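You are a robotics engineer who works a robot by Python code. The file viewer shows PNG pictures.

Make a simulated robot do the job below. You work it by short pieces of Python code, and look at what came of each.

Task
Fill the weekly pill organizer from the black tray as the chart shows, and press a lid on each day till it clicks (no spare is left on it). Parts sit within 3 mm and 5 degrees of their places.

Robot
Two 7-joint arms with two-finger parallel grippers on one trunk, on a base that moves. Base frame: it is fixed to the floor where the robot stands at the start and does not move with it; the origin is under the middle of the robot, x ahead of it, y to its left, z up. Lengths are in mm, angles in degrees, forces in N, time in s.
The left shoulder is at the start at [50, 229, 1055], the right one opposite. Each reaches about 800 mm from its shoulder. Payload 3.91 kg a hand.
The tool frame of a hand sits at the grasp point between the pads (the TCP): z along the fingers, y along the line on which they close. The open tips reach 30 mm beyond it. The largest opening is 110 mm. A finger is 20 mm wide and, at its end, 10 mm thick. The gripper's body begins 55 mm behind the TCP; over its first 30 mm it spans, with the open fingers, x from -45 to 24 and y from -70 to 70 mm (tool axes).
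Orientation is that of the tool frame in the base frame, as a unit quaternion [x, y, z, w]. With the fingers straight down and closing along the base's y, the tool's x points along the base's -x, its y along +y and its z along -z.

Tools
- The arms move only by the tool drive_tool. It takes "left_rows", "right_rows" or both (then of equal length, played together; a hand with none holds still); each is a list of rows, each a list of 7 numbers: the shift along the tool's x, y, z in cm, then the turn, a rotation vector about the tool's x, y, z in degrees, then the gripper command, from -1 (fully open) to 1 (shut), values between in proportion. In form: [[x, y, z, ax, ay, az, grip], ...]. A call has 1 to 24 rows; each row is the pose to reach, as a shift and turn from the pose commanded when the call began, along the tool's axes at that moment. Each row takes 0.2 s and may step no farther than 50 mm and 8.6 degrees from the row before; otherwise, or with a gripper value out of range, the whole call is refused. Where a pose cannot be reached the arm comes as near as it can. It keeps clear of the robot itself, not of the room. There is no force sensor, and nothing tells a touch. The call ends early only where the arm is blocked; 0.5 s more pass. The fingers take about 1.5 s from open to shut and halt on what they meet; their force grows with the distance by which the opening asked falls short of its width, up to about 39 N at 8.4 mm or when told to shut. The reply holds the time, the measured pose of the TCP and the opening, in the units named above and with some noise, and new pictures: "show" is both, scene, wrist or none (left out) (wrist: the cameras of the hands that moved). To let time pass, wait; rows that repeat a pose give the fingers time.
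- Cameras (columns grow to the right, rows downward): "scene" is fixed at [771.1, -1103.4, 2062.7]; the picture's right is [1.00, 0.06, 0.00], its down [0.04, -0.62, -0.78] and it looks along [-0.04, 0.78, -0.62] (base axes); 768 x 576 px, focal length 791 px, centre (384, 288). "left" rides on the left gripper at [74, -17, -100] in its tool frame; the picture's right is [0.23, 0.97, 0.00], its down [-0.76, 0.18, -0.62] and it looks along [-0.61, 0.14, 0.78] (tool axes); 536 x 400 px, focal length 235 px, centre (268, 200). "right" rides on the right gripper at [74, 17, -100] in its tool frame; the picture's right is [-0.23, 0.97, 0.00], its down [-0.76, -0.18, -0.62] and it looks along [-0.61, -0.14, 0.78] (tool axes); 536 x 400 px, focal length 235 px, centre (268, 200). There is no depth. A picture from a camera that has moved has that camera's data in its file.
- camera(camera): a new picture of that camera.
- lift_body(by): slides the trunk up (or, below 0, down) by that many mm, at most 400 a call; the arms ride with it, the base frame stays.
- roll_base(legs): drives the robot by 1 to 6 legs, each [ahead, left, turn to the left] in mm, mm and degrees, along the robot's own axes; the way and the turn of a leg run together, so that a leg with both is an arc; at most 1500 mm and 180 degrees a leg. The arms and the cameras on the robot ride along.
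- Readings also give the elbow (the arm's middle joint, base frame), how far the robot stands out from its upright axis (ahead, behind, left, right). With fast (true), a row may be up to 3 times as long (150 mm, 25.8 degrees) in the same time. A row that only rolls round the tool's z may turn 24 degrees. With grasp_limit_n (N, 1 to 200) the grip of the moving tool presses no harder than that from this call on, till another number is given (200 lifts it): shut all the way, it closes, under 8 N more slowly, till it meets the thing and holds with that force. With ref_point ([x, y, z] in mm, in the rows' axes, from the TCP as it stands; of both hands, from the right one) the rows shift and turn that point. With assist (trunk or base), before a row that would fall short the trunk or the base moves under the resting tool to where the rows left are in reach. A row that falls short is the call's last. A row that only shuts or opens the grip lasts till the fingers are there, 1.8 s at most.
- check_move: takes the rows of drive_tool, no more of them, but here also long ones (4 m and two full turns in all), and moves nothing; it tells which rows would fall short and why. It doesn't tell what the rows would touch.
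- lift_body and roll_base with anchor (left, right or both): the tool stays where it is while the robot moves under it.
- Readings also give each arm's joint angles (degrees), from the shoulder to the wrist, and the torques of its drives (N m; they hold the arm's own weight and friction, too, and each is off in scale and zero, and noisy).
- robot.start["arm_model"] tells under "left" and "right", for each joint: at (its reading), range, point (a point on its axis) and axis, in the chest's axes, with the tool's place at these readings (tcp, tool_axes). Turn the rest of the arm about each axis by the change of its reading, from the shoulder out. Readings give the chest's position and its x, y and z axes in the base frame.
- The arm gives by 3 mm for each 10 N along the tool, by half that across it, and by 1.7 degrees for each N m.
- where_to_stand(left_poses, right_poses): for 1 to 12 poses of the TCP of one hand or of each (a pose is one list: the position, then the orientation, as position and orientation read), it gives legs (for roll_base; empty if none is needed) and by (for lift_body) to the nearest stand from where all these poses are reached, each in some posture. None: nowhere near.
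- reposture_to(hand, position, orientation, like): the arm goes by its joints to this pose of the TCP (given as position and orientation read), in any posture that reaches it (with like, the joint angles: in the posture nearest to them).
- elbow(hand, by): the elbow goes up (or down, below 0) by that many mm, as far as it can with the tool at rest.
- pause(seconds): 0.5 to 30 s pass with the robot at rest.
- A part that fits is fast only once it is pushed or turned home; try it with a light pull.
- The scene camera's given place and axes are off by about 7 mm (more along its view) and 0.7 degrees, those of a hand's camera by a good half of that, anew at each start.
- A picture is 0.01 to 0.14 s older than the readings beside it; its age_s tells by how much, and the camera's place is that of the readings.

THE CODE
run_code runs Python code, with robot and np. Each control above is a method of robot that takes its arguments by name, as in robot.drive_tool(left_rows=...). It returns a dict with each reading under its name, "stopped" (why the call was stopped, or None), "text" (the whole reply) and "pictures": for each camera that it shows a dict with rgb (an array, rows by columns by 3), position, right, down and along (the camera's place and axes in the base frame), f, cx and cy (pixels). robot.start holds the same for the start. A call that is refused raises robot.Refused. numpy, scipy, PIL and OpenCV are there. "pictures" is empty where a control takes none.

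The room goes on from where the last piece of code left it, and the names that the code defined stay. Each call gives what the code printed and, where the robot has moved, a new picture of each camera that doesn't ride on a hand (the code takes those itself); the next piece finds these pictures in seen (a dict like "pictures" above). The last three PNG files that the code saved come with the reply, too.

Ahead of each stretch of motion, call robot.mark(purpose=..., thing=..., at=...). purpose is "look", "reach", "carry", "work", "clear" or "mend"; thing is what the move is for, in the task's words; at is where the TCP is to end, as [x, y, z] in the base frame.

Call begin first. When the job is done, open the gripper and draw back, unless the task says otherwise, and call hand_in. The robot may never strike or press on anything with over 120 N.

Request:
begin()

```text
The code runs in /workdir/runs/start0.
time: 0.0
left_position: [431.0, 210.3, 1035.0]
left_orientation: [0.0, 1.0, 0.0, 0.0]
left_opening: 110.0
left_joint angles: [97.8, 44.6, -68.5, 101.0, 101.5, -115.2, 60.0]
left_joint torques: [12.58, -0.06, 6.37, -1.28, -0.06, 0.08, -0.05]
left_elbow: [280.9, 434.8, 1094.2]
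right_position: [374.1, -182.5, 1053.5]
right_orientation: [0.001, 1.0, 0.0, 0.0]
right_opening: 109.7
right_joint angles: [101.7, 44.7, -67.2, 111.2, -69.3, 115.2, -107.1]
right_joint torques: [11.04, -0.74, 4.2, -2.33, 0.1, 0.02, 0.07]
right_elbow: [278.6, -432.1, 1108.5]
trunk travel left (down, up): [-275.0, 228.0]
robot x, y, heading: [0.4, 0.2, 0.2]
stands out: [479.0, 295.0, 504.0, 502.0]
chest position: [0.9, 0.3, 1054.9]
chest axes: [[1.0, 0.0, 0.0], [0.0, 1.0, 0.0], [0.0, 0.0, 1.0]]
at 0 s; pictures: scene
```

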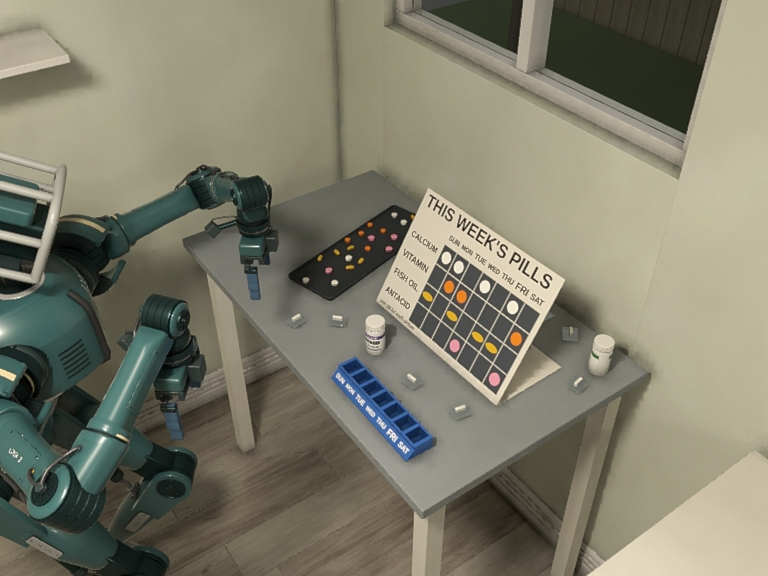

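```python
from PIL import Image
import cv2, json
print(robot.start.keys())
print(robot.start['arm_model'])
P={}
for c in ['scene','left','right']:
    r=robot.camera(camera=c)
    p=r['pictures'][c]; P[c]=p
    print(c,{k:v for k,v in p.items() if k!='rgb'})
im=Image.fromarray(P['scene']['rgb'])
im.crop((260,160,660,500)).resize((1400,1190),Image.LANCZOS).save('s.png')
Image.fromarray(P['left']['rgb']).resize((1072,800),Image.LANCZOS).save('l.png')
Image.fromarray(P['right']['rgb']).resize((1072,800),Image.LANCZOS).save('r.png')
```

```text
dict_keys(['stopped', 'text', 'time', 'left_position', 'left_orientation', 'left_opening', 'left_joint angles', 'left_joint torques', 'left_elbow', 'right_position', 'right_orientation', 'right_opening', 'right_joint angles', 'right_joint torques', 'right_elbow', 'trunk travel left (down, up)', 'robot x, y, heading', 'stands out', 'chest position', 'chest axes', 'pictures', 'arm_model'])
{'left': {'at': [97.76, 44.64, -68.46, 101.0, 101.52, -115.17, 60.02], 'range': [[-66.0, 170.0], [-23.0, 147.0], [-147.0, 147.0], [2.0, 144.0], [-164.0, 164.0], [-115.0, 115.0], [-172.0, 172.0]], 'point': [[50.0, 164.6, 0.0], [50.0, 229.0, 0.0], [115.6, 294.3, 8.9], [280.5, 433.6, 38.8], [340.1, 369.6, 83.3], [432.4, 209.8, 170.1], [432.4, 209.7, 115.1]], 'axis': [[0.0, -1.0, 0.0], [-0.135, 0.0, 0.9908], [-0.705, -0.7027, -0.0961], [0.3812, -0.2613, -0.8868], [-0.4526, 0.7837, -0.4255], [-0.866, -0.5, 0.0002], [0.0001, 0.0003, 1.0]], 'slides': [False, False, False, False, False, False, False], 'tcp': [432.4, 209.7, -19.9], 'tool_axes': [[-1.0, -0.0004, 0.0001], [-0.0004, 1.0, -0.0003], [-0.0001, -0.0003, -1.0]]}, 'right': {'at': [101.73, 44.67, -67.16, 111.15, -69.32, 115.16, -107.15], 'range': [[-66.0, 170.0], [-23.0, 147.0], [-147.0, 147.0], [2.0,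 144.0], [-164.0, 164.0], [-115.0, 115.0], [-172.0, 172.0]], 'point': [[50.0, -164.6, 0.0], [50.0, -229.0, 0.0], [114.8, -294.4, 13.4], [277.0, -433.8, 55.0], [319.6, -359.2, 102.2], [374.0, -182.7, 188.9], [374.0, -182.7, 133.9]], 'axis': [[0.0, -1.0, 0.0], [0.2032, 0.0, -0.9791], [0.6963, -0.7031, 0.1445], [-0.4545, -0.276, 0.8469], [0.2668, 0.8649, 0.4251], [-0.9556, 0.2947, 0.0002], [-0.0002, -0.0001, -1.0]], 'slides': [False, False, False, False, False, False, False], 'tcp': [374.0, -182.8, -1.1], 'tool_axes': [[-1.0, -0.0002, 0.0002], [-0.0002, 1.0, -0.0001], [-0.0002, -0.0001, -1.0]]}}
scene {'position': array([  771.1, -1103.4,  2062.7]), 'right': array([0.9984, 0.0566, 0.    ]), 'down': array([ 0.0351, -0.6201, -0.7838]), 'along': array([-0.0443,  0.7825, -0.6211]), 'f': 791.3, 'cx': 384.0, 'cy': 288.0, 'age_s': 0.042}
left {'position': array([ 360.3,  191.9, 1134.4]), 'right': array([-0.226 ,  0.9742, -0.0014]), 'down': array([0.7618, 0.1776, 0.623 ]), 'along': array([ 0.6072,  0.1397, -0.7822]), 'f': 235.1, 'cx': 268.0, 'cy': 200.0, 'age_s': 0.04}
right {'position': array([ 299.9, -166.3, 1153.6]), 'right': array([ 2.266e-01,  9.740e-01, -6.000e-04]), 'down': array([ 0.7613, -0.1767,  0.6239]), 'along': array([ 0.6076, -0.1418, -0.7815]), 'f': 235.1, 'cx': 268.0, 'cy': 200.0, 'age_s': 0.037}
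at 0 s; pictures: s.png, l.png, r.png
```

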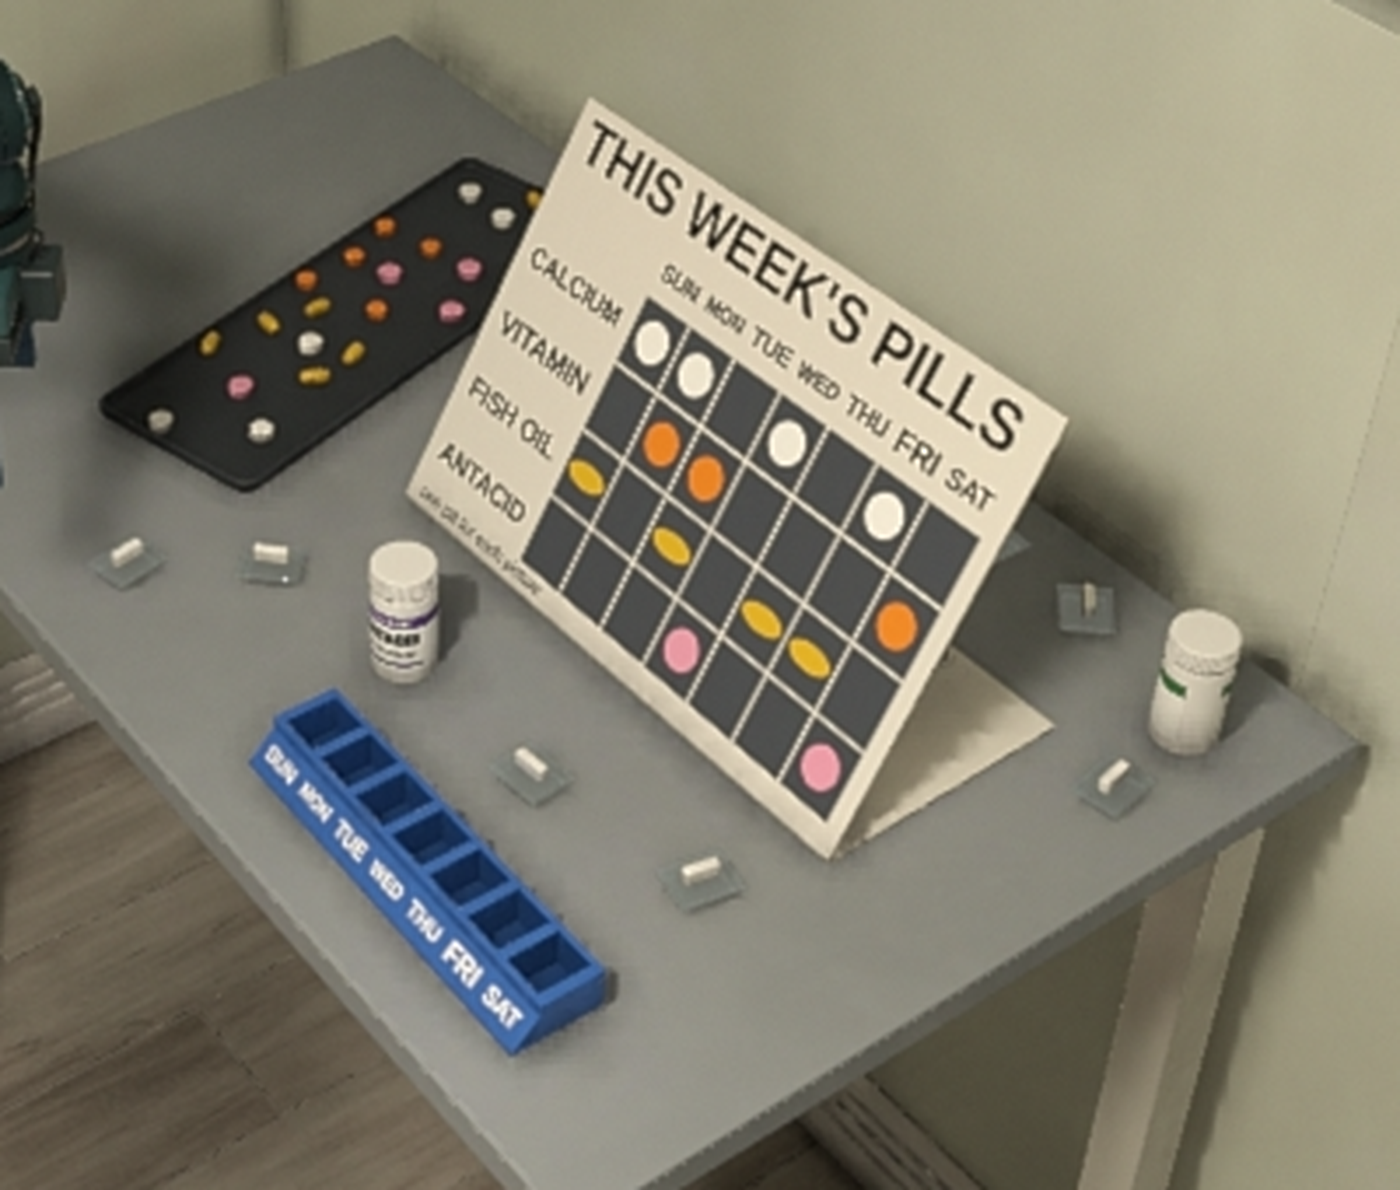

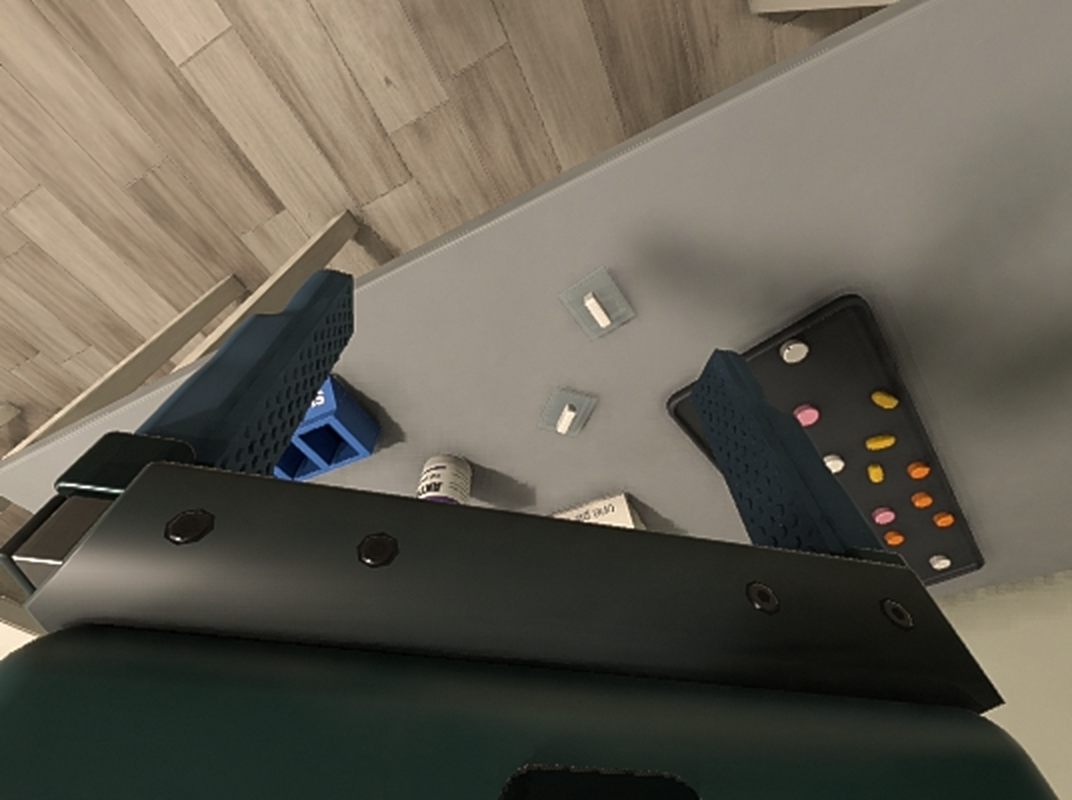

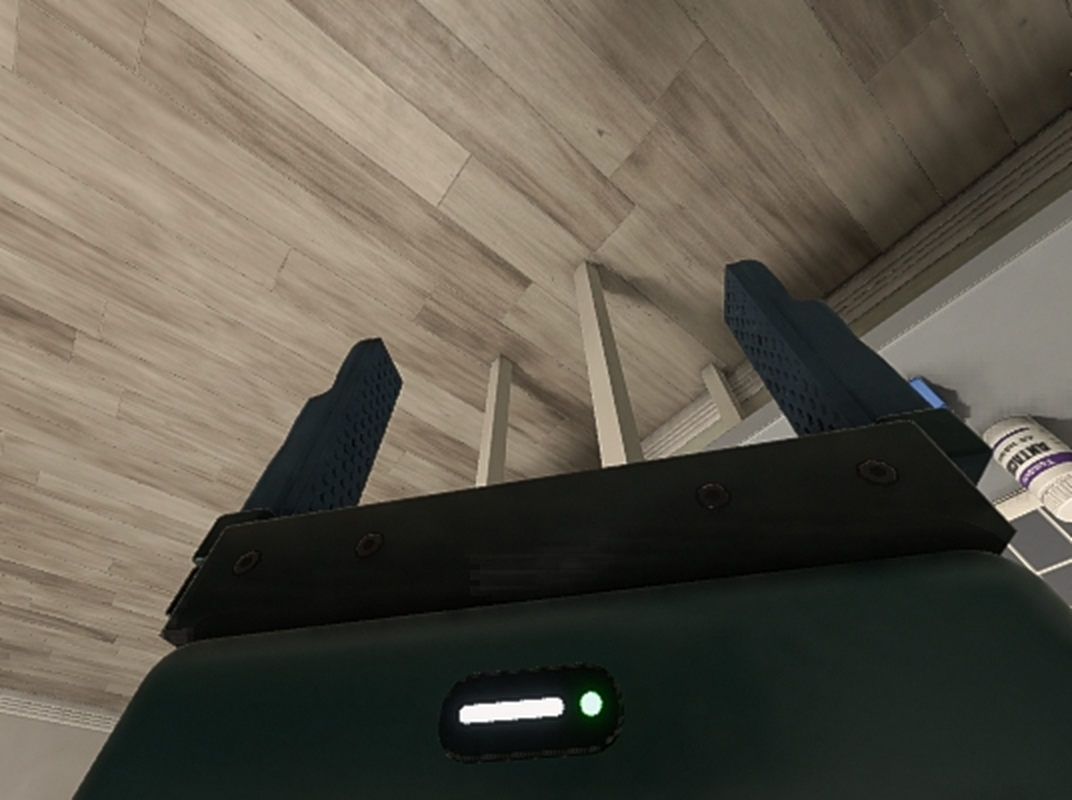

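```python
def ray(p,u,v):
    d=np.array(p['along'])+(u-p['cx'])/p['f']*np.array(p['right'])+(v-p['cy'])/p['f']*np.array(p['down'])
    return np.array(p['position'],float),d/np.linalg.norm(d)
def onz(p,u,v,z):
    o,d=ray(p,u,v); return o+d*(z-o[2])/d[2]
def proj(p,X):
    d=np.array(X,float)-np.array(p['position']); w=d@np.array(p['along'])
    return np.stack([p['cx']+p['f']*(d@np.array(p['right']))/w,p['cy']+p['f']*(d@np.array(p['down']))/w],-1)
def tri(obs):
    A=np.zeros((3,3));b=np.zeros(3);rs=[]
    for p,u,v in obs:
        o,d=ray(p,u,v);M=np.eye(3)-np.outer(d,d);A+=M;b+=M@o;rs.append((o,M))
    X=np.linalg.solve(A,b)
    return X,[round(float(np.linalg.norm(M@(X-o))),1) for o,M in rs]
def avgpic(c,n=6):
    ps=[robot.camera(camera=c)['pictures'][c] for _ in range(n)]
    p=dict(ps[-1]); p['rgb']=np.mean([q['rgb'].astype(float) for q in ps],0).round().astype(np.uint8)
    for k in ['position','right','down','along']: p[k]=np.mean([q[k] for q in ps],0)
    return p
S0=avgpic('scene',10); L0=avgpic('left',10); R0=avgpic('right',6)
def sc(x,y): return (260+x/3.5-0.5,160+y/3.5-0.5)
def lc(x,y): return (x/2-0.5,y/2-0.5)
for n,a,b in [('lid1',(127,550),(597,310)),('lid2',(271,552),(567,418)),('white',(161,419),(794,351)),('yel',(210,342),(884,399)),('pink',(240,385),(806,414)),('whitefar',(470,190),(940,563)),('chart corner',(406,493),(627,494))]:
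    print(n,tri([(S0,*sc(*a)),(L0,*lc(*b))]))
src=np.float32([sc(590,98),sc(1068,419),sc(830,858),sc(406,493)])
H=cv2.getPerspectiveTransform(src,np.float32([[0,0],[1100,0],[1100,800],[0,800]]))
Image.fromarray(cv2.warpPerspective(S0['rgb'],H,(1100,800),flags=cv2.INTER_CUBIC)).save('c.png')
Image.fromarray(S0['rgb']).crop((500,280,660,420)).resize((1280,1120),Image.LANCZOS).save('s.png')
```

```text
lid1 (array([486.75711498, 260.41257822, 881.59825991]), [6.3, 6.3])
lid2 (array([580.49382189, 268.99537843, 874.46267577]), [7.7, 7.7])
white (array([489.95189562, 401.27747179, 876.11969827]), [9.6, 9.6])
yel (array([514.23438577, 496.19650848, 870.81542199]), [11.5, 11.5])
pink (array([540.70150828, 447.89832084, 870.41505679]), [10.9, 10.9])
whitefar (array([696.22919223, 716.66761318, 861.82082287]), [13.8, 13.8])
chart corner (array([665.43995748, 349.64743861, 861.21879744]), [8.0, 8.0])
at 0 s; pictures: c.png, s.png
```

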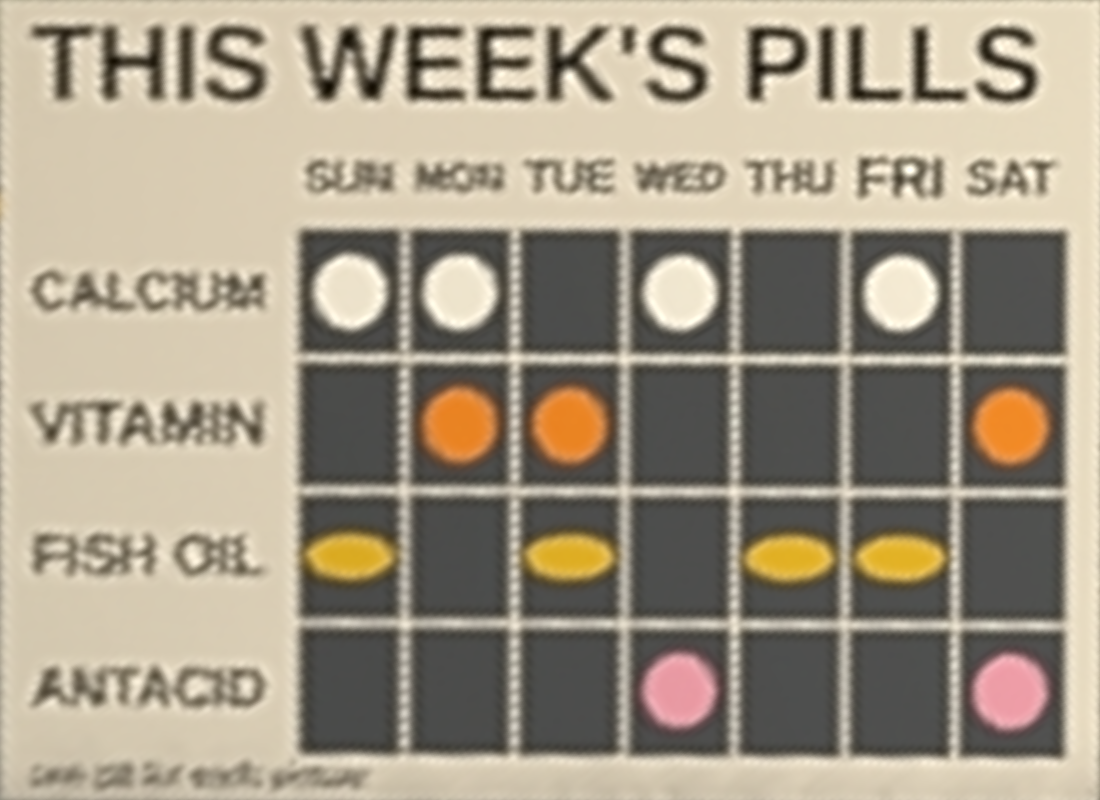

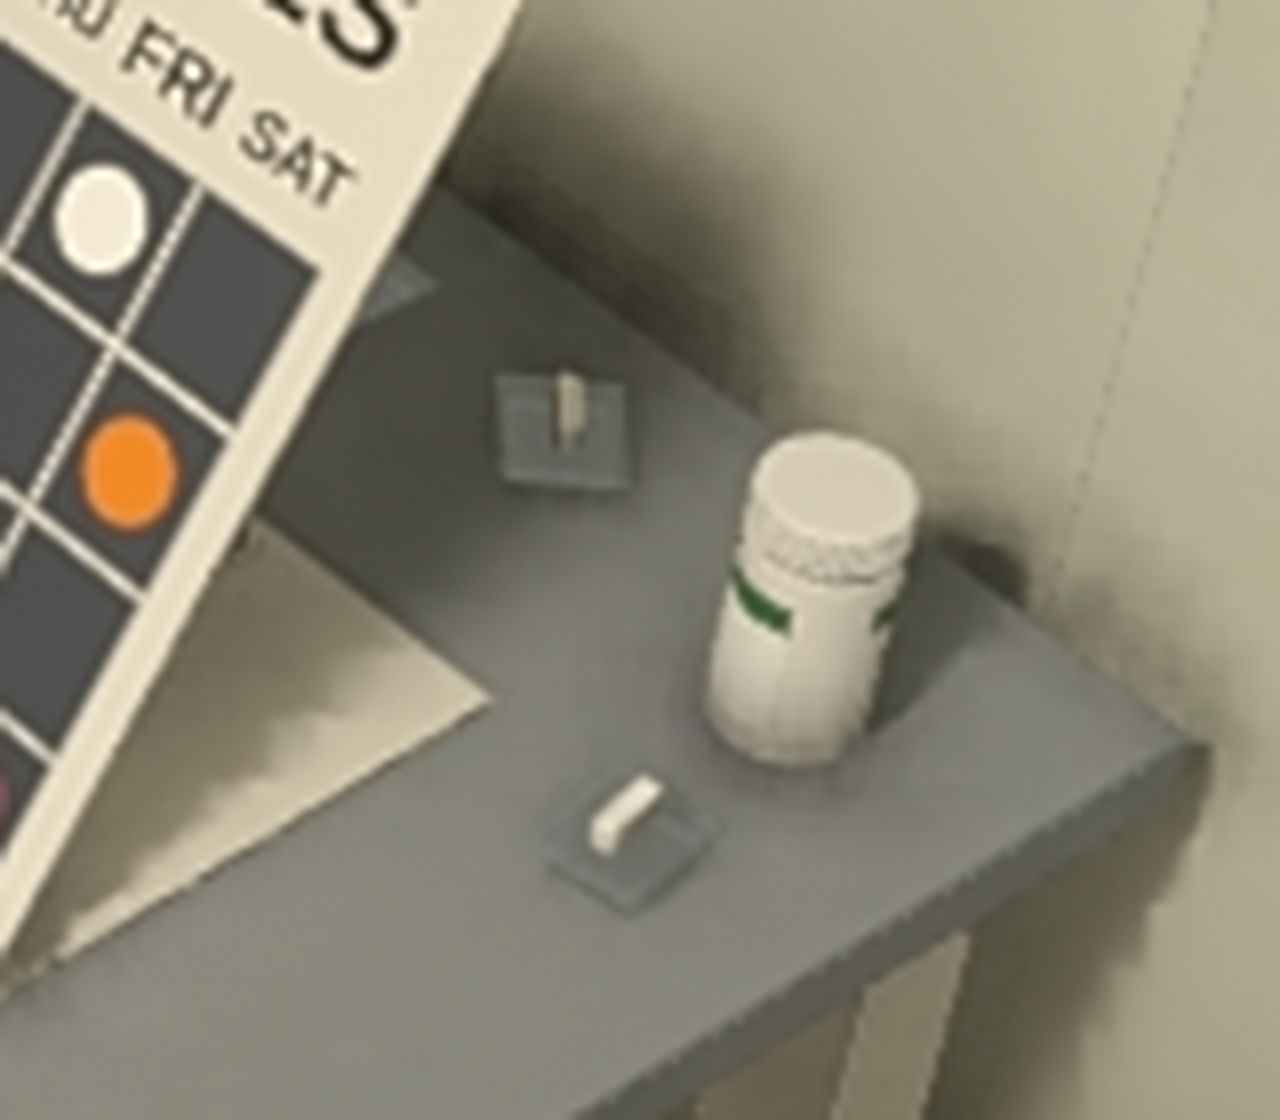

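```python
def topdown(p,z,x0,x1,y0,y1,s=1.0,grid=50):
    # picture: right = +x, up = +y
    xs=np.arange(x0,x1,1/s); ys=np.arange(y1,y0,-1/s)
    X,Y=np.meshgrid(xs,ys); uv=proj(p,np.stack([X,Y,np.full_like(X,z)],-1)).astype(np.float32)
    im=cv2.remap(p['rgb'],uv[...,0],uv[...,1],cv2.INTER_CUBIC)
    if grid:
        for gx in range(int(np.ceil(x0/grid))*grid,int(x1),grid):
            c=int(round((gx-x0)*s)); cv2.line(im,(c,0),(c,12),(255,0,0),1); cv2.putText(im,str(gx),(c+2,24),0,0.4,(255,0,0),1)
            for gy in range(int(np.ceil(y0/grid))*grid,int(y1),grid):
                r=int(round((y1-gy)*s)); cv2.drawMarker(im,(c,r),(255,0,0),cv2.MARKER_CROSS,5,1)
        for gy in range(int(np.ceil(y0/grid))*grid,int(y1),grid):
            r=int(round((y1-gy)*s)); cv2.putText(im,str(gy),(2,r-2),0,0.4,(255,0,0),1)
    return im
Image.fromarray(topdown(S0,860,100,1400,-300,1100,1.0,100)).save('t.png')
Image.fromarray(topdown(L0,860,300,900,0,800,1.5,50)).save('l.png')
for n,(u,v) in dict(c1=(183,239),c2=(374,171),c3=(650,374),c4=(423,511)).items(): print(n,onz(S0,u,v,860))
for n,a in dict(chartBL=(406,493),chartBR=(830,858),foot=(1053,726)).items(): print(n,onz(S0,*sc(*a),860))
```

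```text
c1 [140.76816204 590.73868019 860.        ]
c2 [623.24806085 975.9854346  860.        ]
c3 [1273.66767537  146.72085615  860.        ]
c4 [ 792.23875796 -231.30517708  860.        ]
chartBL [667.65021926 363.00821634 860.        ]
chartBR [939.26351717  38.09528949 860.        ]
foot [1083.63291443  157.74569391  860.        ]
at 0 s; pictures: t.png, l.png
```

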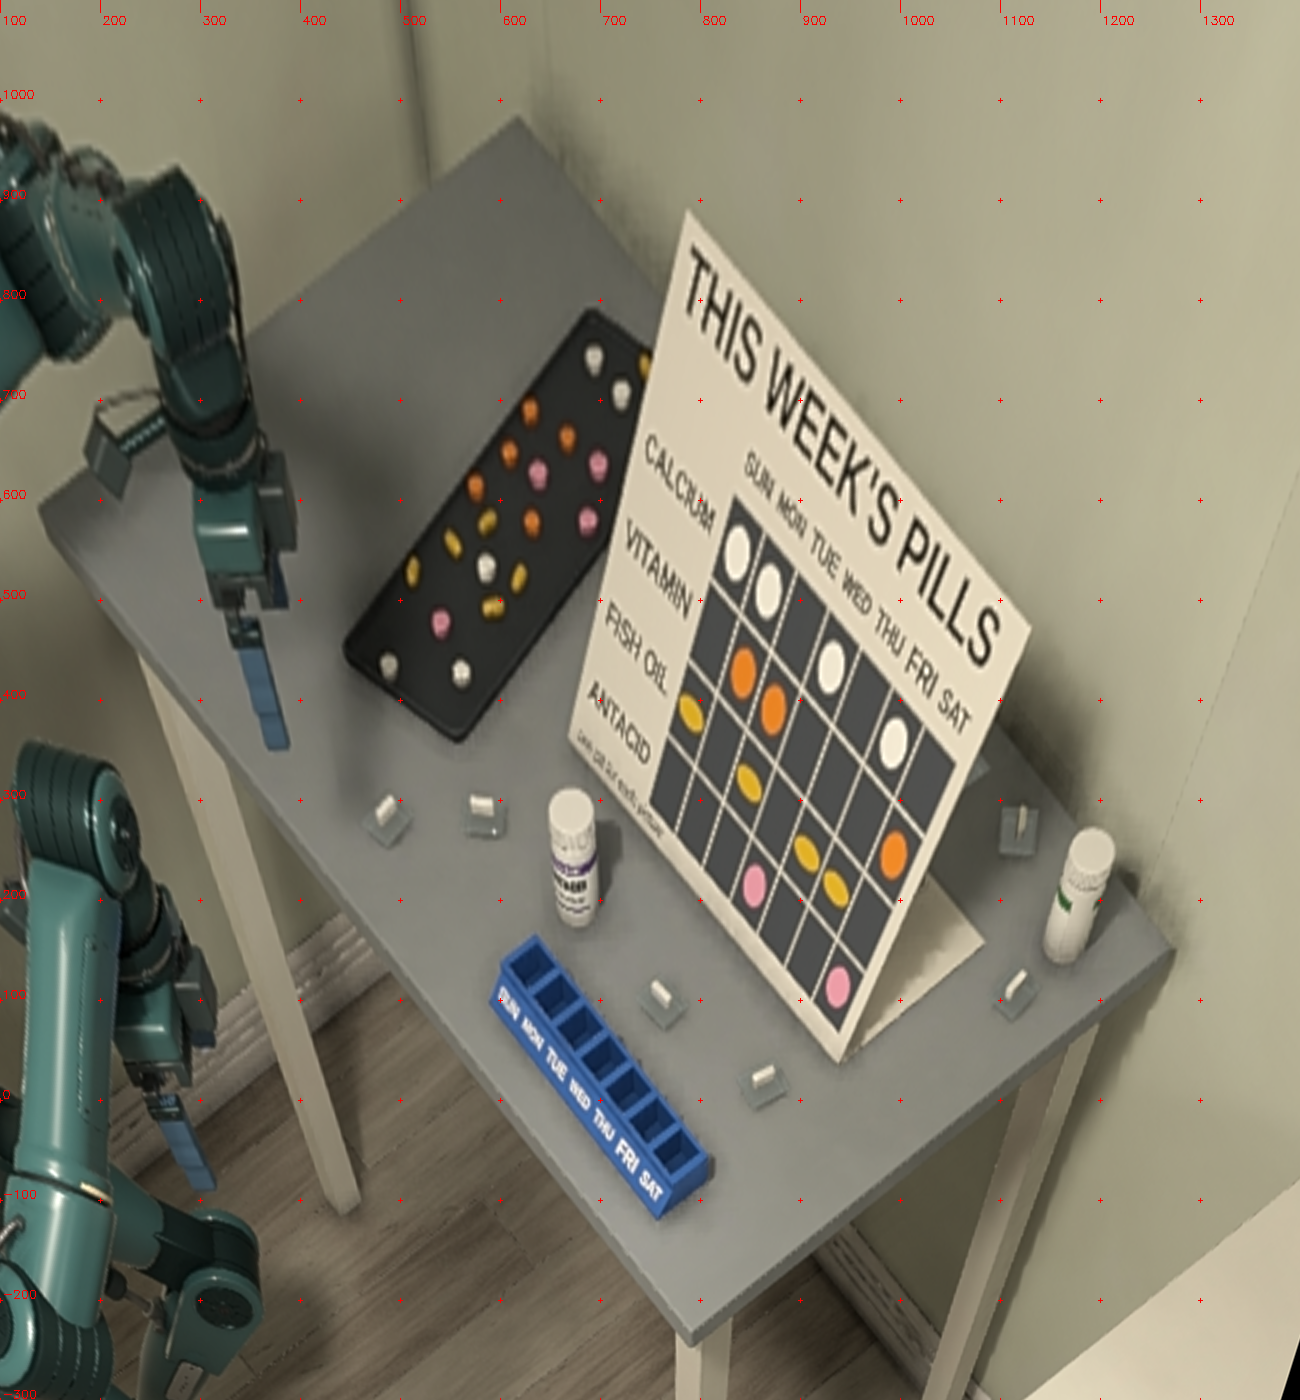

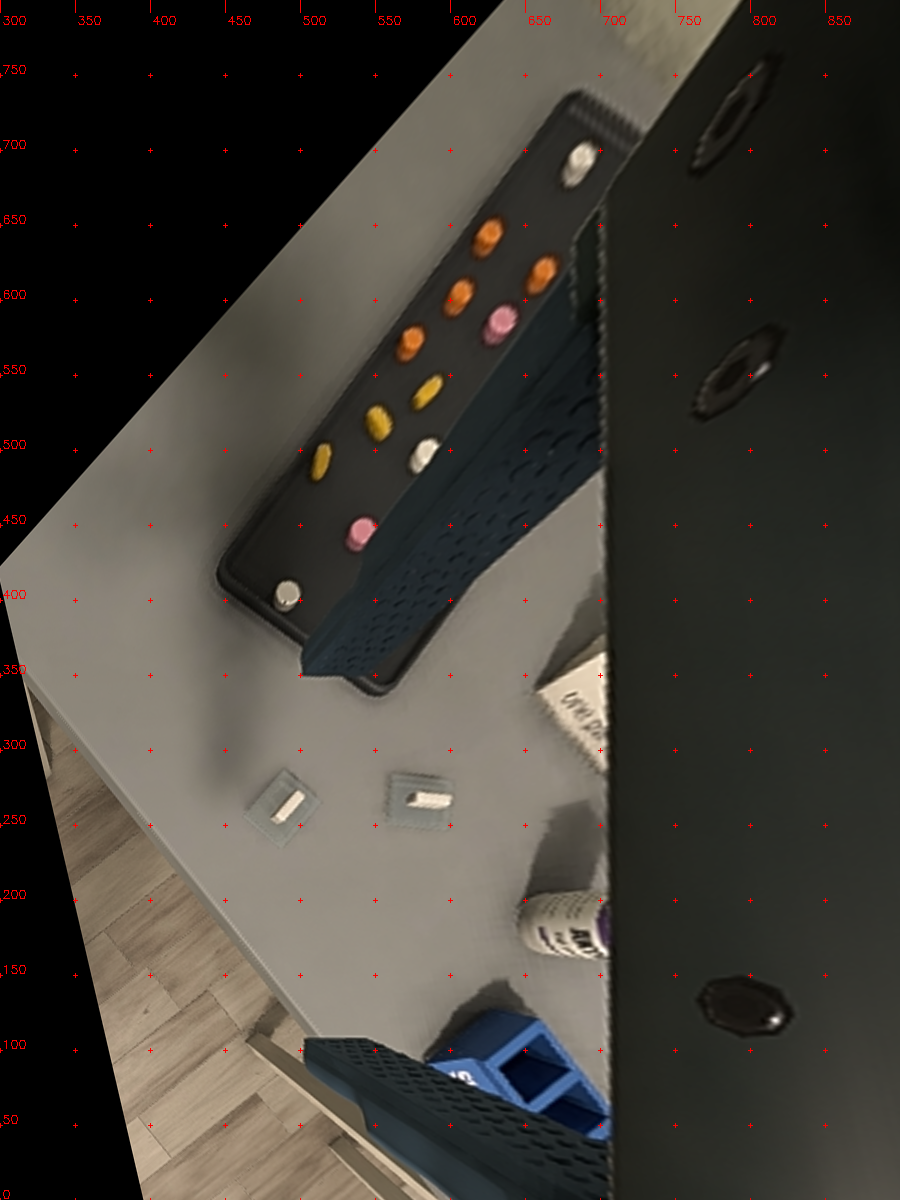

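```python
from scipy.optimize import least_squares
from scipy.spatial.transform import Rotation as Rot
BL=onz(S0,*sc(406,493),860);BR=onz(S0,*sc(830,858),860)
e=(BR-BL)/np.linalg.norm(BR-BL); n=np.array([-e[1],e[0],0])
def f(x):
    up=x[0]*n+np.array([0,0,x[1]])
    return np.r_[proj(S0,BL+up)-sc(590,98),proj(S0,BR+up)-sc(1068,419)]
r=least_squares(f,[100,250]);print(r.x,r.fun,np.linalg.norm(BR-BL),n)
print('top',BL+r.x[0]*n+[0,0,r.x[1]],BR+r.x[0]*n+[0,0,r.x[1]])
im=S0['rgb'].copy()
big=cv2.resize(im[130:576,0:360],None,fx=3,fy=3,interpolation=cv2.INTER_CUBIC)
def pp(X): 
    u,v=proj(S0,X); return (int((u+.5)*3),int((v+.5-130)*3))
for z in range(0,1300,100):
    for x in range(-100,401,100):
        cv2.circle(big,pp([x,0,z]),2,(255,0,0),-1)
    cv2.putText(big,str(z),pp([400,0,z]),0,0.5,(255,255,0),1)
for X in [[431,210.3-55,1005],[431,210.3+55,1005],[374.1,-182.5-55,1023.5],[374.1,-182.5+55,1023.5],[280.9,434.8,1094.2],[278.6,-432.1,1108.5],[50,-229,1055]]:
    cv2.circle(big,pp(X),4,(0,255,0),1)
Image.fromarray(big).save('s.png')
print(robot.start['text'])
```

```text
[149.77154685 258.93470218] [-0.36590014  0.39565624  0.33039386 -0.32205898] 423.488126912613 [0.76723031 0.6413717  0.        ]
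top [ 782.55948956  459.06744726 1118.93470218] [1054.17278747  134.15452041 1118.93470218]
time: 0.0
left_position: [431.0, 210.3, 1035.0]
left_orientation: [0.0, 1.0, 0.0, 0.0]
left_opening: 110.0
left_joint angles: [97.8, 44.6, -68.5, 101.0, 101.5, -115.2, 60.0]
left_joint torques: [12.58, -0.06, 6.37, -1.28, -0.06, 0.08, -0.05]
left_elbow: [280.9, 434.8, 1094.2]
right_position: [374.1, -182.5, 1053.5]
right_orientation: [0.001, 1.0, 0.0, 0.0]
right_opening: 109.7
right_joint angles: [101.7, 44.7, -67.2, 111.2, -69.3, 115.2, -107.1]
right_joint torques: [11.04, -0.74, 4.2, -2.33, 0.1, 0.02, 0.07]
right_elbow: [278.6, -432.1, 1108.5]
trunk travel left (down, up): [-275.0, 228.0]
robot x, y, heading: [0.4, 0.2, 0.2]
stands out: [479.0, 295.0, 504.0, 502.0]
chest position: [0.9, 0.3, 1054.9]
chest axes: [[1.0, 0.0, 0.0], [0.0, 1.0, 0.0], [0.0, 0.0, 1.0]]
at 0 s; pictures: s.png
```

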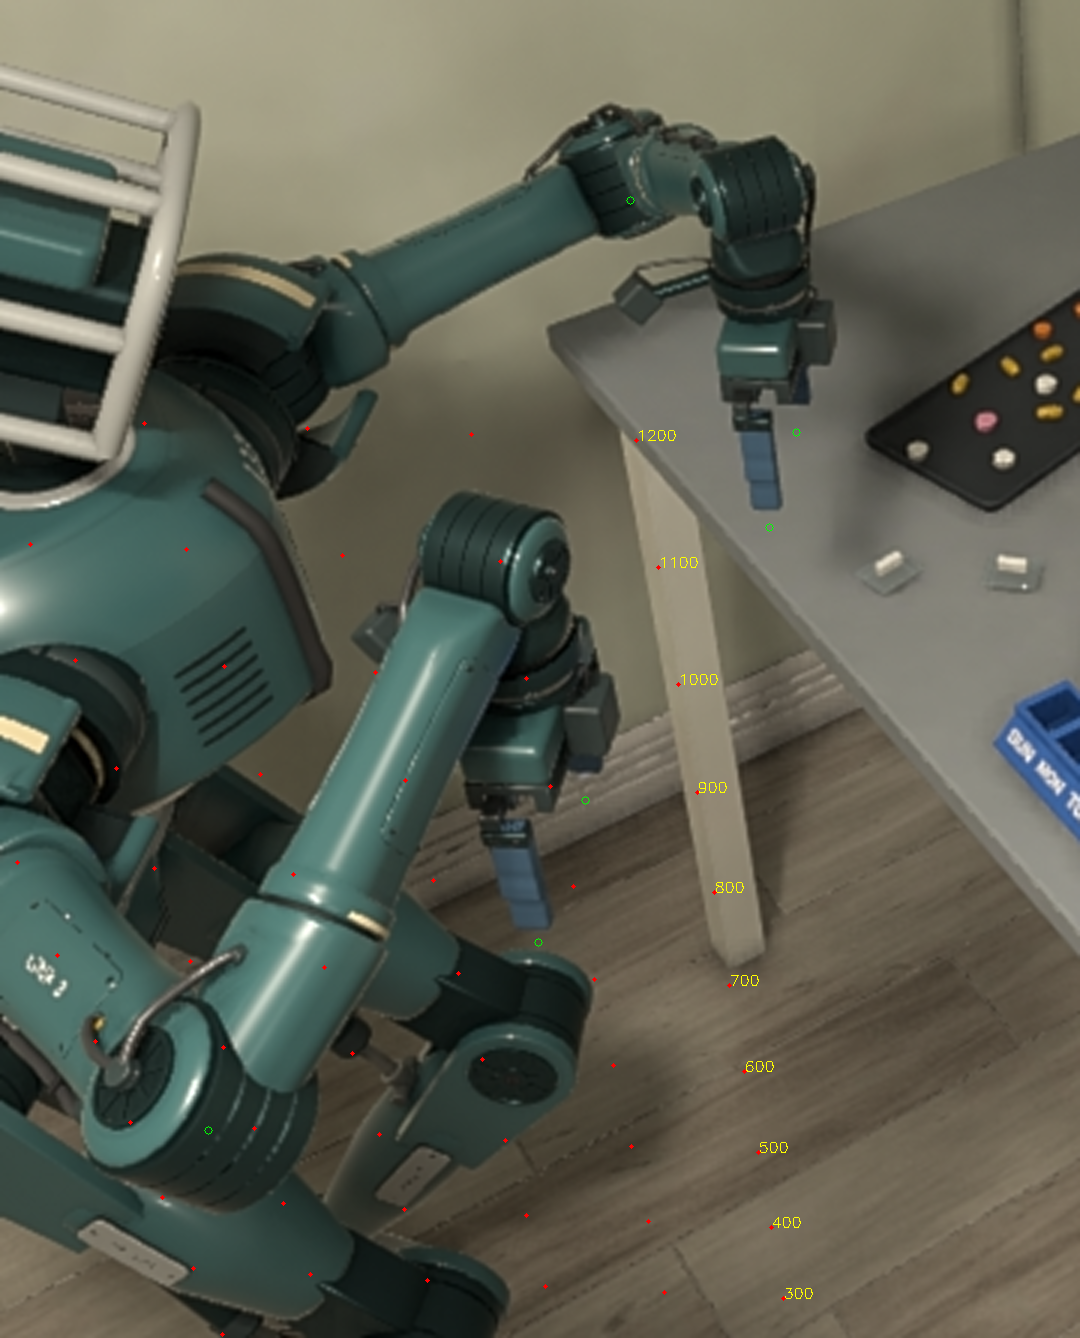

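```python
st=robot.start
def pose(r,h): return np.array(r[h+'_position'],float),Rot.from_quat(r[h+'_orientation'])
def avgpic(c,n=6):
    rs=[robot.camera(camera=c) for _ in range(n)]
    ps=[r['pictures'][c] for r in rs]
    p=dict(ps[-1]); p['rgb']=np.mean([q['rgb'].astype(float) for q in ps],0).round().astype(np.uint8)
    for k in ['position','right','down','along']: p[k]=np.mean([q[k] for q in ps],0)
    p['rs']=[{k:v for k,v in r.items() if k!='pictures'} for r in rs]
    return p
L0=avgpic('left',10); R0=avgpic('right',10)
print(L0['rs'][0])
for r in L0['rs'][:5]: print(r.get('left_position'),r.get('left_orientation'),r.get('left_opening'),r.get('time'))
for _ in range(4):
    q=robot.camera(camera='left')['pictures']['left']; print(q['position'],q['along'],q['right'])
```

```text
{'stopped': None, 'text': 'taken', 'taken': ''}
None None None None
None None None None
None None None None
None None None None
None None None None
[ 360.3  191.9 1134.4] [ 0.6072  0.1397 -0.7822] [-0.226   0.9742 -0.0014]
[ 360.3  191.9 1134.4] [ 0.6072  0.1397 -0.7822] [-0.226   0.9742 -0.0014]
[ 360.3  191.9 1134.4] [ 0.6072  0.1397 -0.7822] [-0.226   0.9742 -0.0014]
[ 360.3  191.9 1134.4] [ 0.6072  0.1397 -0.7822] [-0.226   0.9742 -0.0014]
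at 0 s; pictures: none, as the robot has not moved
```

```python
print(robot.check_move(left_rows=[[0,0,0,0,0,0,-1]]))
def nomcam(h):
    s=1 if h=='left' else -1
    T,R=pose(st,h); p=L0 if h=='left' else R0
    M=R.as_matrix()
    return M.T@(p['position']-T),M.T@p['right'],M.T@p['down'],M.T@p['along']
for h in ['left','right']: print(h,nomcam(h))
def crop(im,u0,v0,u1,v1,k,gam=1.0):
    a=im[v0:v1,u0:u1].astype(np.float32)/255
    a=cv2.resize(a,None,fx=k,fy=k,interpolation=cv2.INTER_CUBIC).clip(0,1)**gam
    return (a*255).astype(np.uint8)
tiles=[]
for h,p,boxes in [('left',L0,[(125,120),(325,160)]),('right',R0,[(145,155),(345,115)])]:
    s=1 if h=='left' else -1
    _,rr,dd,aa=nomcam(h)
    pc=dict(position=np.array([74,-17*s,-100.]),right=rr,down=dd,along=aa,f=235.1,cx=268,cy=200)
    row=[]
    for (u0,v0),sy in zip(boxes,[-1,1]):
        t=crop(p['rgb'],u0,v0,u0+70,v0+70,9,0.55).copy()
        for X in [[10,55*sy,30],[-10,55*sy,30],[10,65*sy,30],[-10,65*sy,30],[10,55*sy,0],[-10,55*sy,0]]:
            u,v=proj(pc,X); cv2.circle(t,(int((u-u0)*9),int((v-v0)*9)),4,(255,0,0),1)
        row.append(t)
    tiles.append(np.hstack(row))
Image.fromarray(np.vstack(tiles)).save('f.png')
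```

```text
{'stopped': None, 'text': 'every row is in reach', 'every row is in reach': '', 'pictures': {}}
left (array([ 70.7, -18.4, -99.4]), array([0.226 , 0.9742, 0.0014]), array([-0.7618,  0.1776, -0.623 ]), array([-0.6072,  0.1397,  0.7822]))
right (array([  74.23225157,   16.05156775, -100.1       ]), array([-2.24651549e-01,  9.74451252e-01,  6.00000000e-04]), array([-0.76165188, -0.17517705, -0.6239    ]), array([-0.60788238, -0.14058452,  0.7815    ]))
at 0 s; pictures: scene, f.png
```

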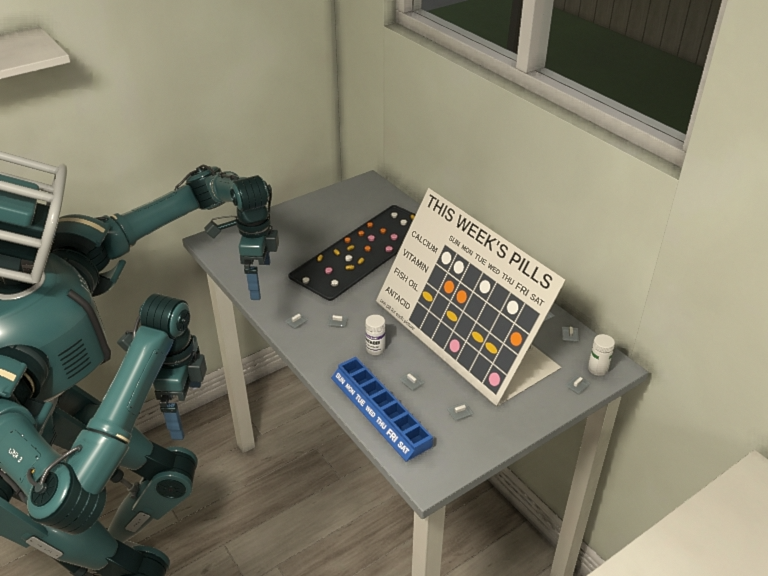

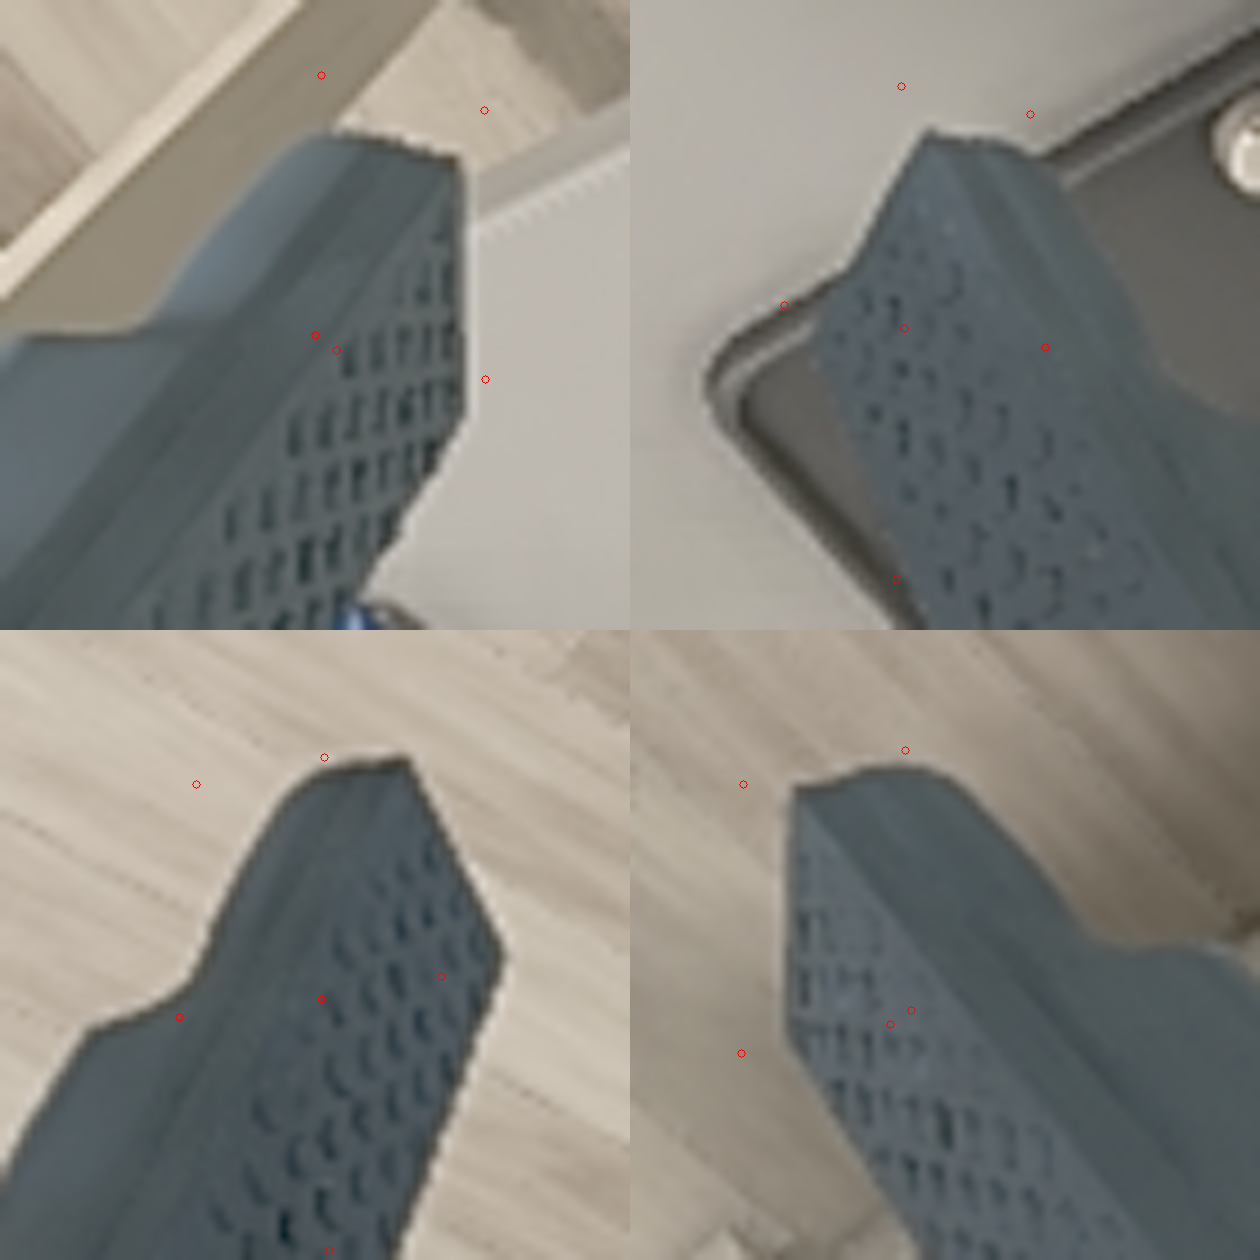

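```python
NOM={}
def nom(h):
    s=1 if h=='left' else -1
    C=np.array([74.,-17*s,-100.]); 
    a=np.array([-0.6076,0.1400*s,0.7818]);a/=np.linalg.norm(a)
    r=np.array([0.2250*s,0.9744,0]); r-=a*(r@a); r/=np.linalg.norm(r); d=np.cross(a,r)
    return C,np.stack([r,d,a],1)
for h in ['left','right']: NOM[h]=nom(h)
print(NOM)
def camtool(h,x):
    C,M=NOM[h]; return C+x[:3],Rot.from_rotvec(np.radians(x[3:6])).as_matrix()@M
def mkcam(C,M): return dict(position=C,right=M[:,0],down=M[:,1],along=M[:,2],f=235.1,cx=267.5,cy=199.5)
def px(u0,v0,x,y,k=9): return (u0+(x+.5)/k-.5,v0+(y+.5)/k-.5)
FO={'left':[([10,-55,30],px(125,120,463,157)),([-10,-55,30],px(125,120,467,414)),([10,55,30],px(325,160,299,128)),([-10,55,30],px(325,160,180,345))],
    'right':[([10,-55,30],px(145,155,410,127)),([-10,-55,30],px(145,155,505,330)),([10,55,30],px(345,115,162,157)),([-10,55,30],px(345,115,155,412))]}
CAL={}
for h in FO:
    def f(x):
        c=mkcam(*camtool(h,x))
        return np.r_[np.concatenate([(proj(c,X)-uv)/0.5 for X,uv in FO[h]]),x[:3]/3,x[3:6]/0.35]
    r=least_squares(f,np.zeros(6)); CAL[h]=r.x; print(h,r.x.round(2),r.fun.round(1))
AM=st['arm_model']
def fk(h,q,full=False):
    m=AM[h]; R=np.eye(3); t=np.zeros(3); pts=[];axs=[]
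    for i in range(7):
        p=np.array(m['point'][i]);a=np.array(m['axis'][i]);a=a/np.linalg.norm(a)
        pts.append(R@p+t);axs.append(R@a)
        Ri=Rot.from_rotvec(a*np.radians(q[i]-m['at'][i])).as_matrix()
        t=R@(p-Ri@p)+t; R=R@Ri
    T=R@np.array(m['tcp'])+t; M=R@np.array(m['tool_axes']).T
    return (T,M,np.array(pts),np.array(axs)) if full else (T,M)
for q4 in [2,10,20,30,60]:
    q=np.array(AM['left']['at']);q[3]=q4
    T,M,pts,_=fk('left',q,True);print(q4,np.linalg.norm(pts[5]-pts[1]))
```

```text
{'left': (array([  74.,  -17., -100.]), array([[ 2.24812341e-01, -7.61759536e-01, -6.07603342e-01],
       [ 9.74402052e-01,  1.75898908e-01,  1.40000770e-01],
       [ 2.29842503e-04, -6.23523844e-01,  7.81804300e-01]])), 'right': (array([  74.,   17., -100.]), array([[-2.24812341e-01, -7.61759536e-01, -6.07603342e-01],
       [ 9.74402052e-01, -1.75898908e-01, -1.40000770e-01],
       [-2.29842503e-04, -6.23523844e-01,  7.81804300e-01]]))}
left [ 0.29 -0.15  5.39  0.07 -0.04  0.14] [ 0.3 -1.7  0.3  1.8 -0.  -0.5 -0.6  0.5  0.1 -0.   1.8  0.2 -0.1  0.4]
right [ 2.54 -3.84 -3.22  0.09 -0.08  0.07] [-1.4 -1.3  1.7  1.2 -0.3 -0.7  0.   1.   0.8 -1.3 -1.1  0.3 -0.2  0.2]
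2 610.5980045955654
10 611.1608880994025
20 607.6795407698099
30 599.5746485649581
60 548.3090971928947
at 0 s; pictures: none, as the robot has not moved
```

```python
def fixcam(p,h,x=None):
    # given (nominal) camera pose -> tool pose -> calibrated camera
    x=CAL[h] if x is None else x
    Mg=np.stack([p['right'],p['down'],p['along']],1); U,_,V=np.linalg.svd(Mg); Mg=U@V
    C,M=NOM[h]; Rt=Mg@M.T; T=np.array(p['position'])-Rt@C
    C2,M2=camtool(h,x); c=mkcam(T+Rt@C2,Rt@M2); c['rgb']=p['rgb']; c['T']=T; c['Rt']=Rt
    return c
def scam(x,rgb=None):
    M=np.stack([S0['right'],S0['down'],S0['along']],1); M=Rot.from_rotvec(np.radians(x[3:6])).as_matrix()@M
    c=mkcam(S0['position']+x[:3],M); c['f']=791.3;c['cx']=383.5;c['cy']=287.5;c['rgb']=S0['rgb'] if rgb is None else rgb; return c
Lc=fixcam(L0,'left'); Rc=fixcam(R0,'right')
pairs=[((127,548),(597,308),14),((271,550),(567,418),14),((161,417),(794,351),10),((210,342),(884,399),7),((240,383),(806,413),10),((470,188),(940,562),10),((406,493),(627,494),1),((385,225),(944,519),10),((306,278),(919,469),10),((268,322),(880,442),7)]
def f(x):
    c=scam(x); out=[x[:3]/5,x[3:6]/0.5]
    for a,b,hh in pairs:
        X=onz(Lc,*lc(*b),x[6]+hh); out.append((proj(c,X)-sc(*a))/1.0)
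    out.append((proj(c,[433.3,145.3,1006])-(255,299.3))/1.0); out.append((proj(c,[374,-247.5,1024.5])-(177.3,439.6))/1.0)
    return np.concatenate(out)
r=least_squares(f,np.r_[np.zeros(6),860]);print(r.x.round(2),r.fun.round(1))
SX=r.x[:6]; ZT=r.x[6]; Sc=scam(SX)
cs=[onz(Sc,u,v,ZT) for u,v in [(183,239),(374,171),(650,374),(423,511)]];print(np.round(cs))
e=cs[0]-cs[3]; W=e/np.linalg.norm(e); U=np.array([W[1],-W[0],0]); print(U,np.degrees(np.arctan2(U[1],U[0])))
def uw(X): return np.array([X@U,X@W,X[2]]).round(0)
for c in cs: print(uw(c))
def onu(p,u,v,uu):
    o,d=ray(p,u,v); return o+d*(uu-o@U)/(d@U)
print('floor/wall',uw(onz(Sc,560,555,0)),uw(onz(Sc,520,520,0)),'leftwall floor',uw(onz(Sc,262,378,0)),uw(onz(Sc,215,402,0)))
print('corner',uw(onu(Sc,338,120,1100)),'sill',uw(onu(Sc,680,178,1100)),uw(onu(Sc,386,27,1100)))
print('counter',uw(onu(Sc,757,451,1090)),uw(onz(Sc,757,451,860)),uw(onz(Sc,582,575,860)))
print('legs',uw(onz(Sc,247,452,0)))
for n,a,hh in [('lid1',(127,548),14),('lid2',(271,550),14),('lid3',(530,762),14),('lid4',(701,868),14),('lid5',(1114,775),14),('lid6',(1089,596),14),('lid7c',(1029,545),5),('b1',(403,663),0),('b2',(1186,730),0),('SUN',(320,720),25),('SAT',(553,965),25)]:
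    X=onz(Sc,*sc(*a),ZT+hh);print(n,X.round(),uw(X))
```

```text
[ 1.5900e+00  7.5500e+00  1.5700e+00 -9.4000e-01  1.2000e-01 -5.0000e-02
  8.3969e+02] [ 0.3  1.5  0.3 -1.9  0.2 -0.1  0.3  0.9  0.4  0.   0.1  0.4  0.7  0.1
 -0.8  0.5 -1.5  1.2  2.2 -1.1 -1.3  0.3 -1.1  0.4  1.  -0.1  0.3 -1.3
 -0.3 -1.1]
[[ 145.  571.  840.]
 [ 627.  941.  840.]
 [1275.  133.  840.]
 [ 793. -239.  840.]]
[0.78099975 0.62453133 0.        ] 38.64779668192243
[470. 355. 840.]
[1078.  343.  840.]
[1078. -692.  840.]
[ 470. -682.  840.]
floor/wall [1080. -583.    0.] [1067. -428.    0.] leftwall floor [719. 553.   0.] [529. 546.   0.]
corner [1100.  570.  905.] sill [1100. -626. 1288.] [1100.  313. 1281.]
counter [1090. -949.  832.] [1063. -958.  860.] [ 599. -946.  860.]
legs [516. 284.   0.]
lid1 [490. 264. 854.] [548. -99. 854.]
lid2 [585. 267. 854.] [ 624. -157.  854.]
lid3 [762.  82. 854.] [ 646. -411.  854.]
lid4 [863.   2. 854.] [ 676. -537.  854.]
lid5 [1113.   90.  854.] [ 926. -625.  854.]
lid6 [1118.  250.  854.] [1030. -503.  854.]
lid7c [1087.  309.  845.] [1042. -438.  845.]
b1 [678. 179. 840.] [ 642. -283.  840.]
b2 [1167.  145.  840.] [1002. -615.  840.]
SUN [633. 101. 865.] [ 557. -317.  865.]
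SAT [779. -84. 865.] [ 556. -552.  865.]
at 0 s; pictures: none, as the robot has not moved
```

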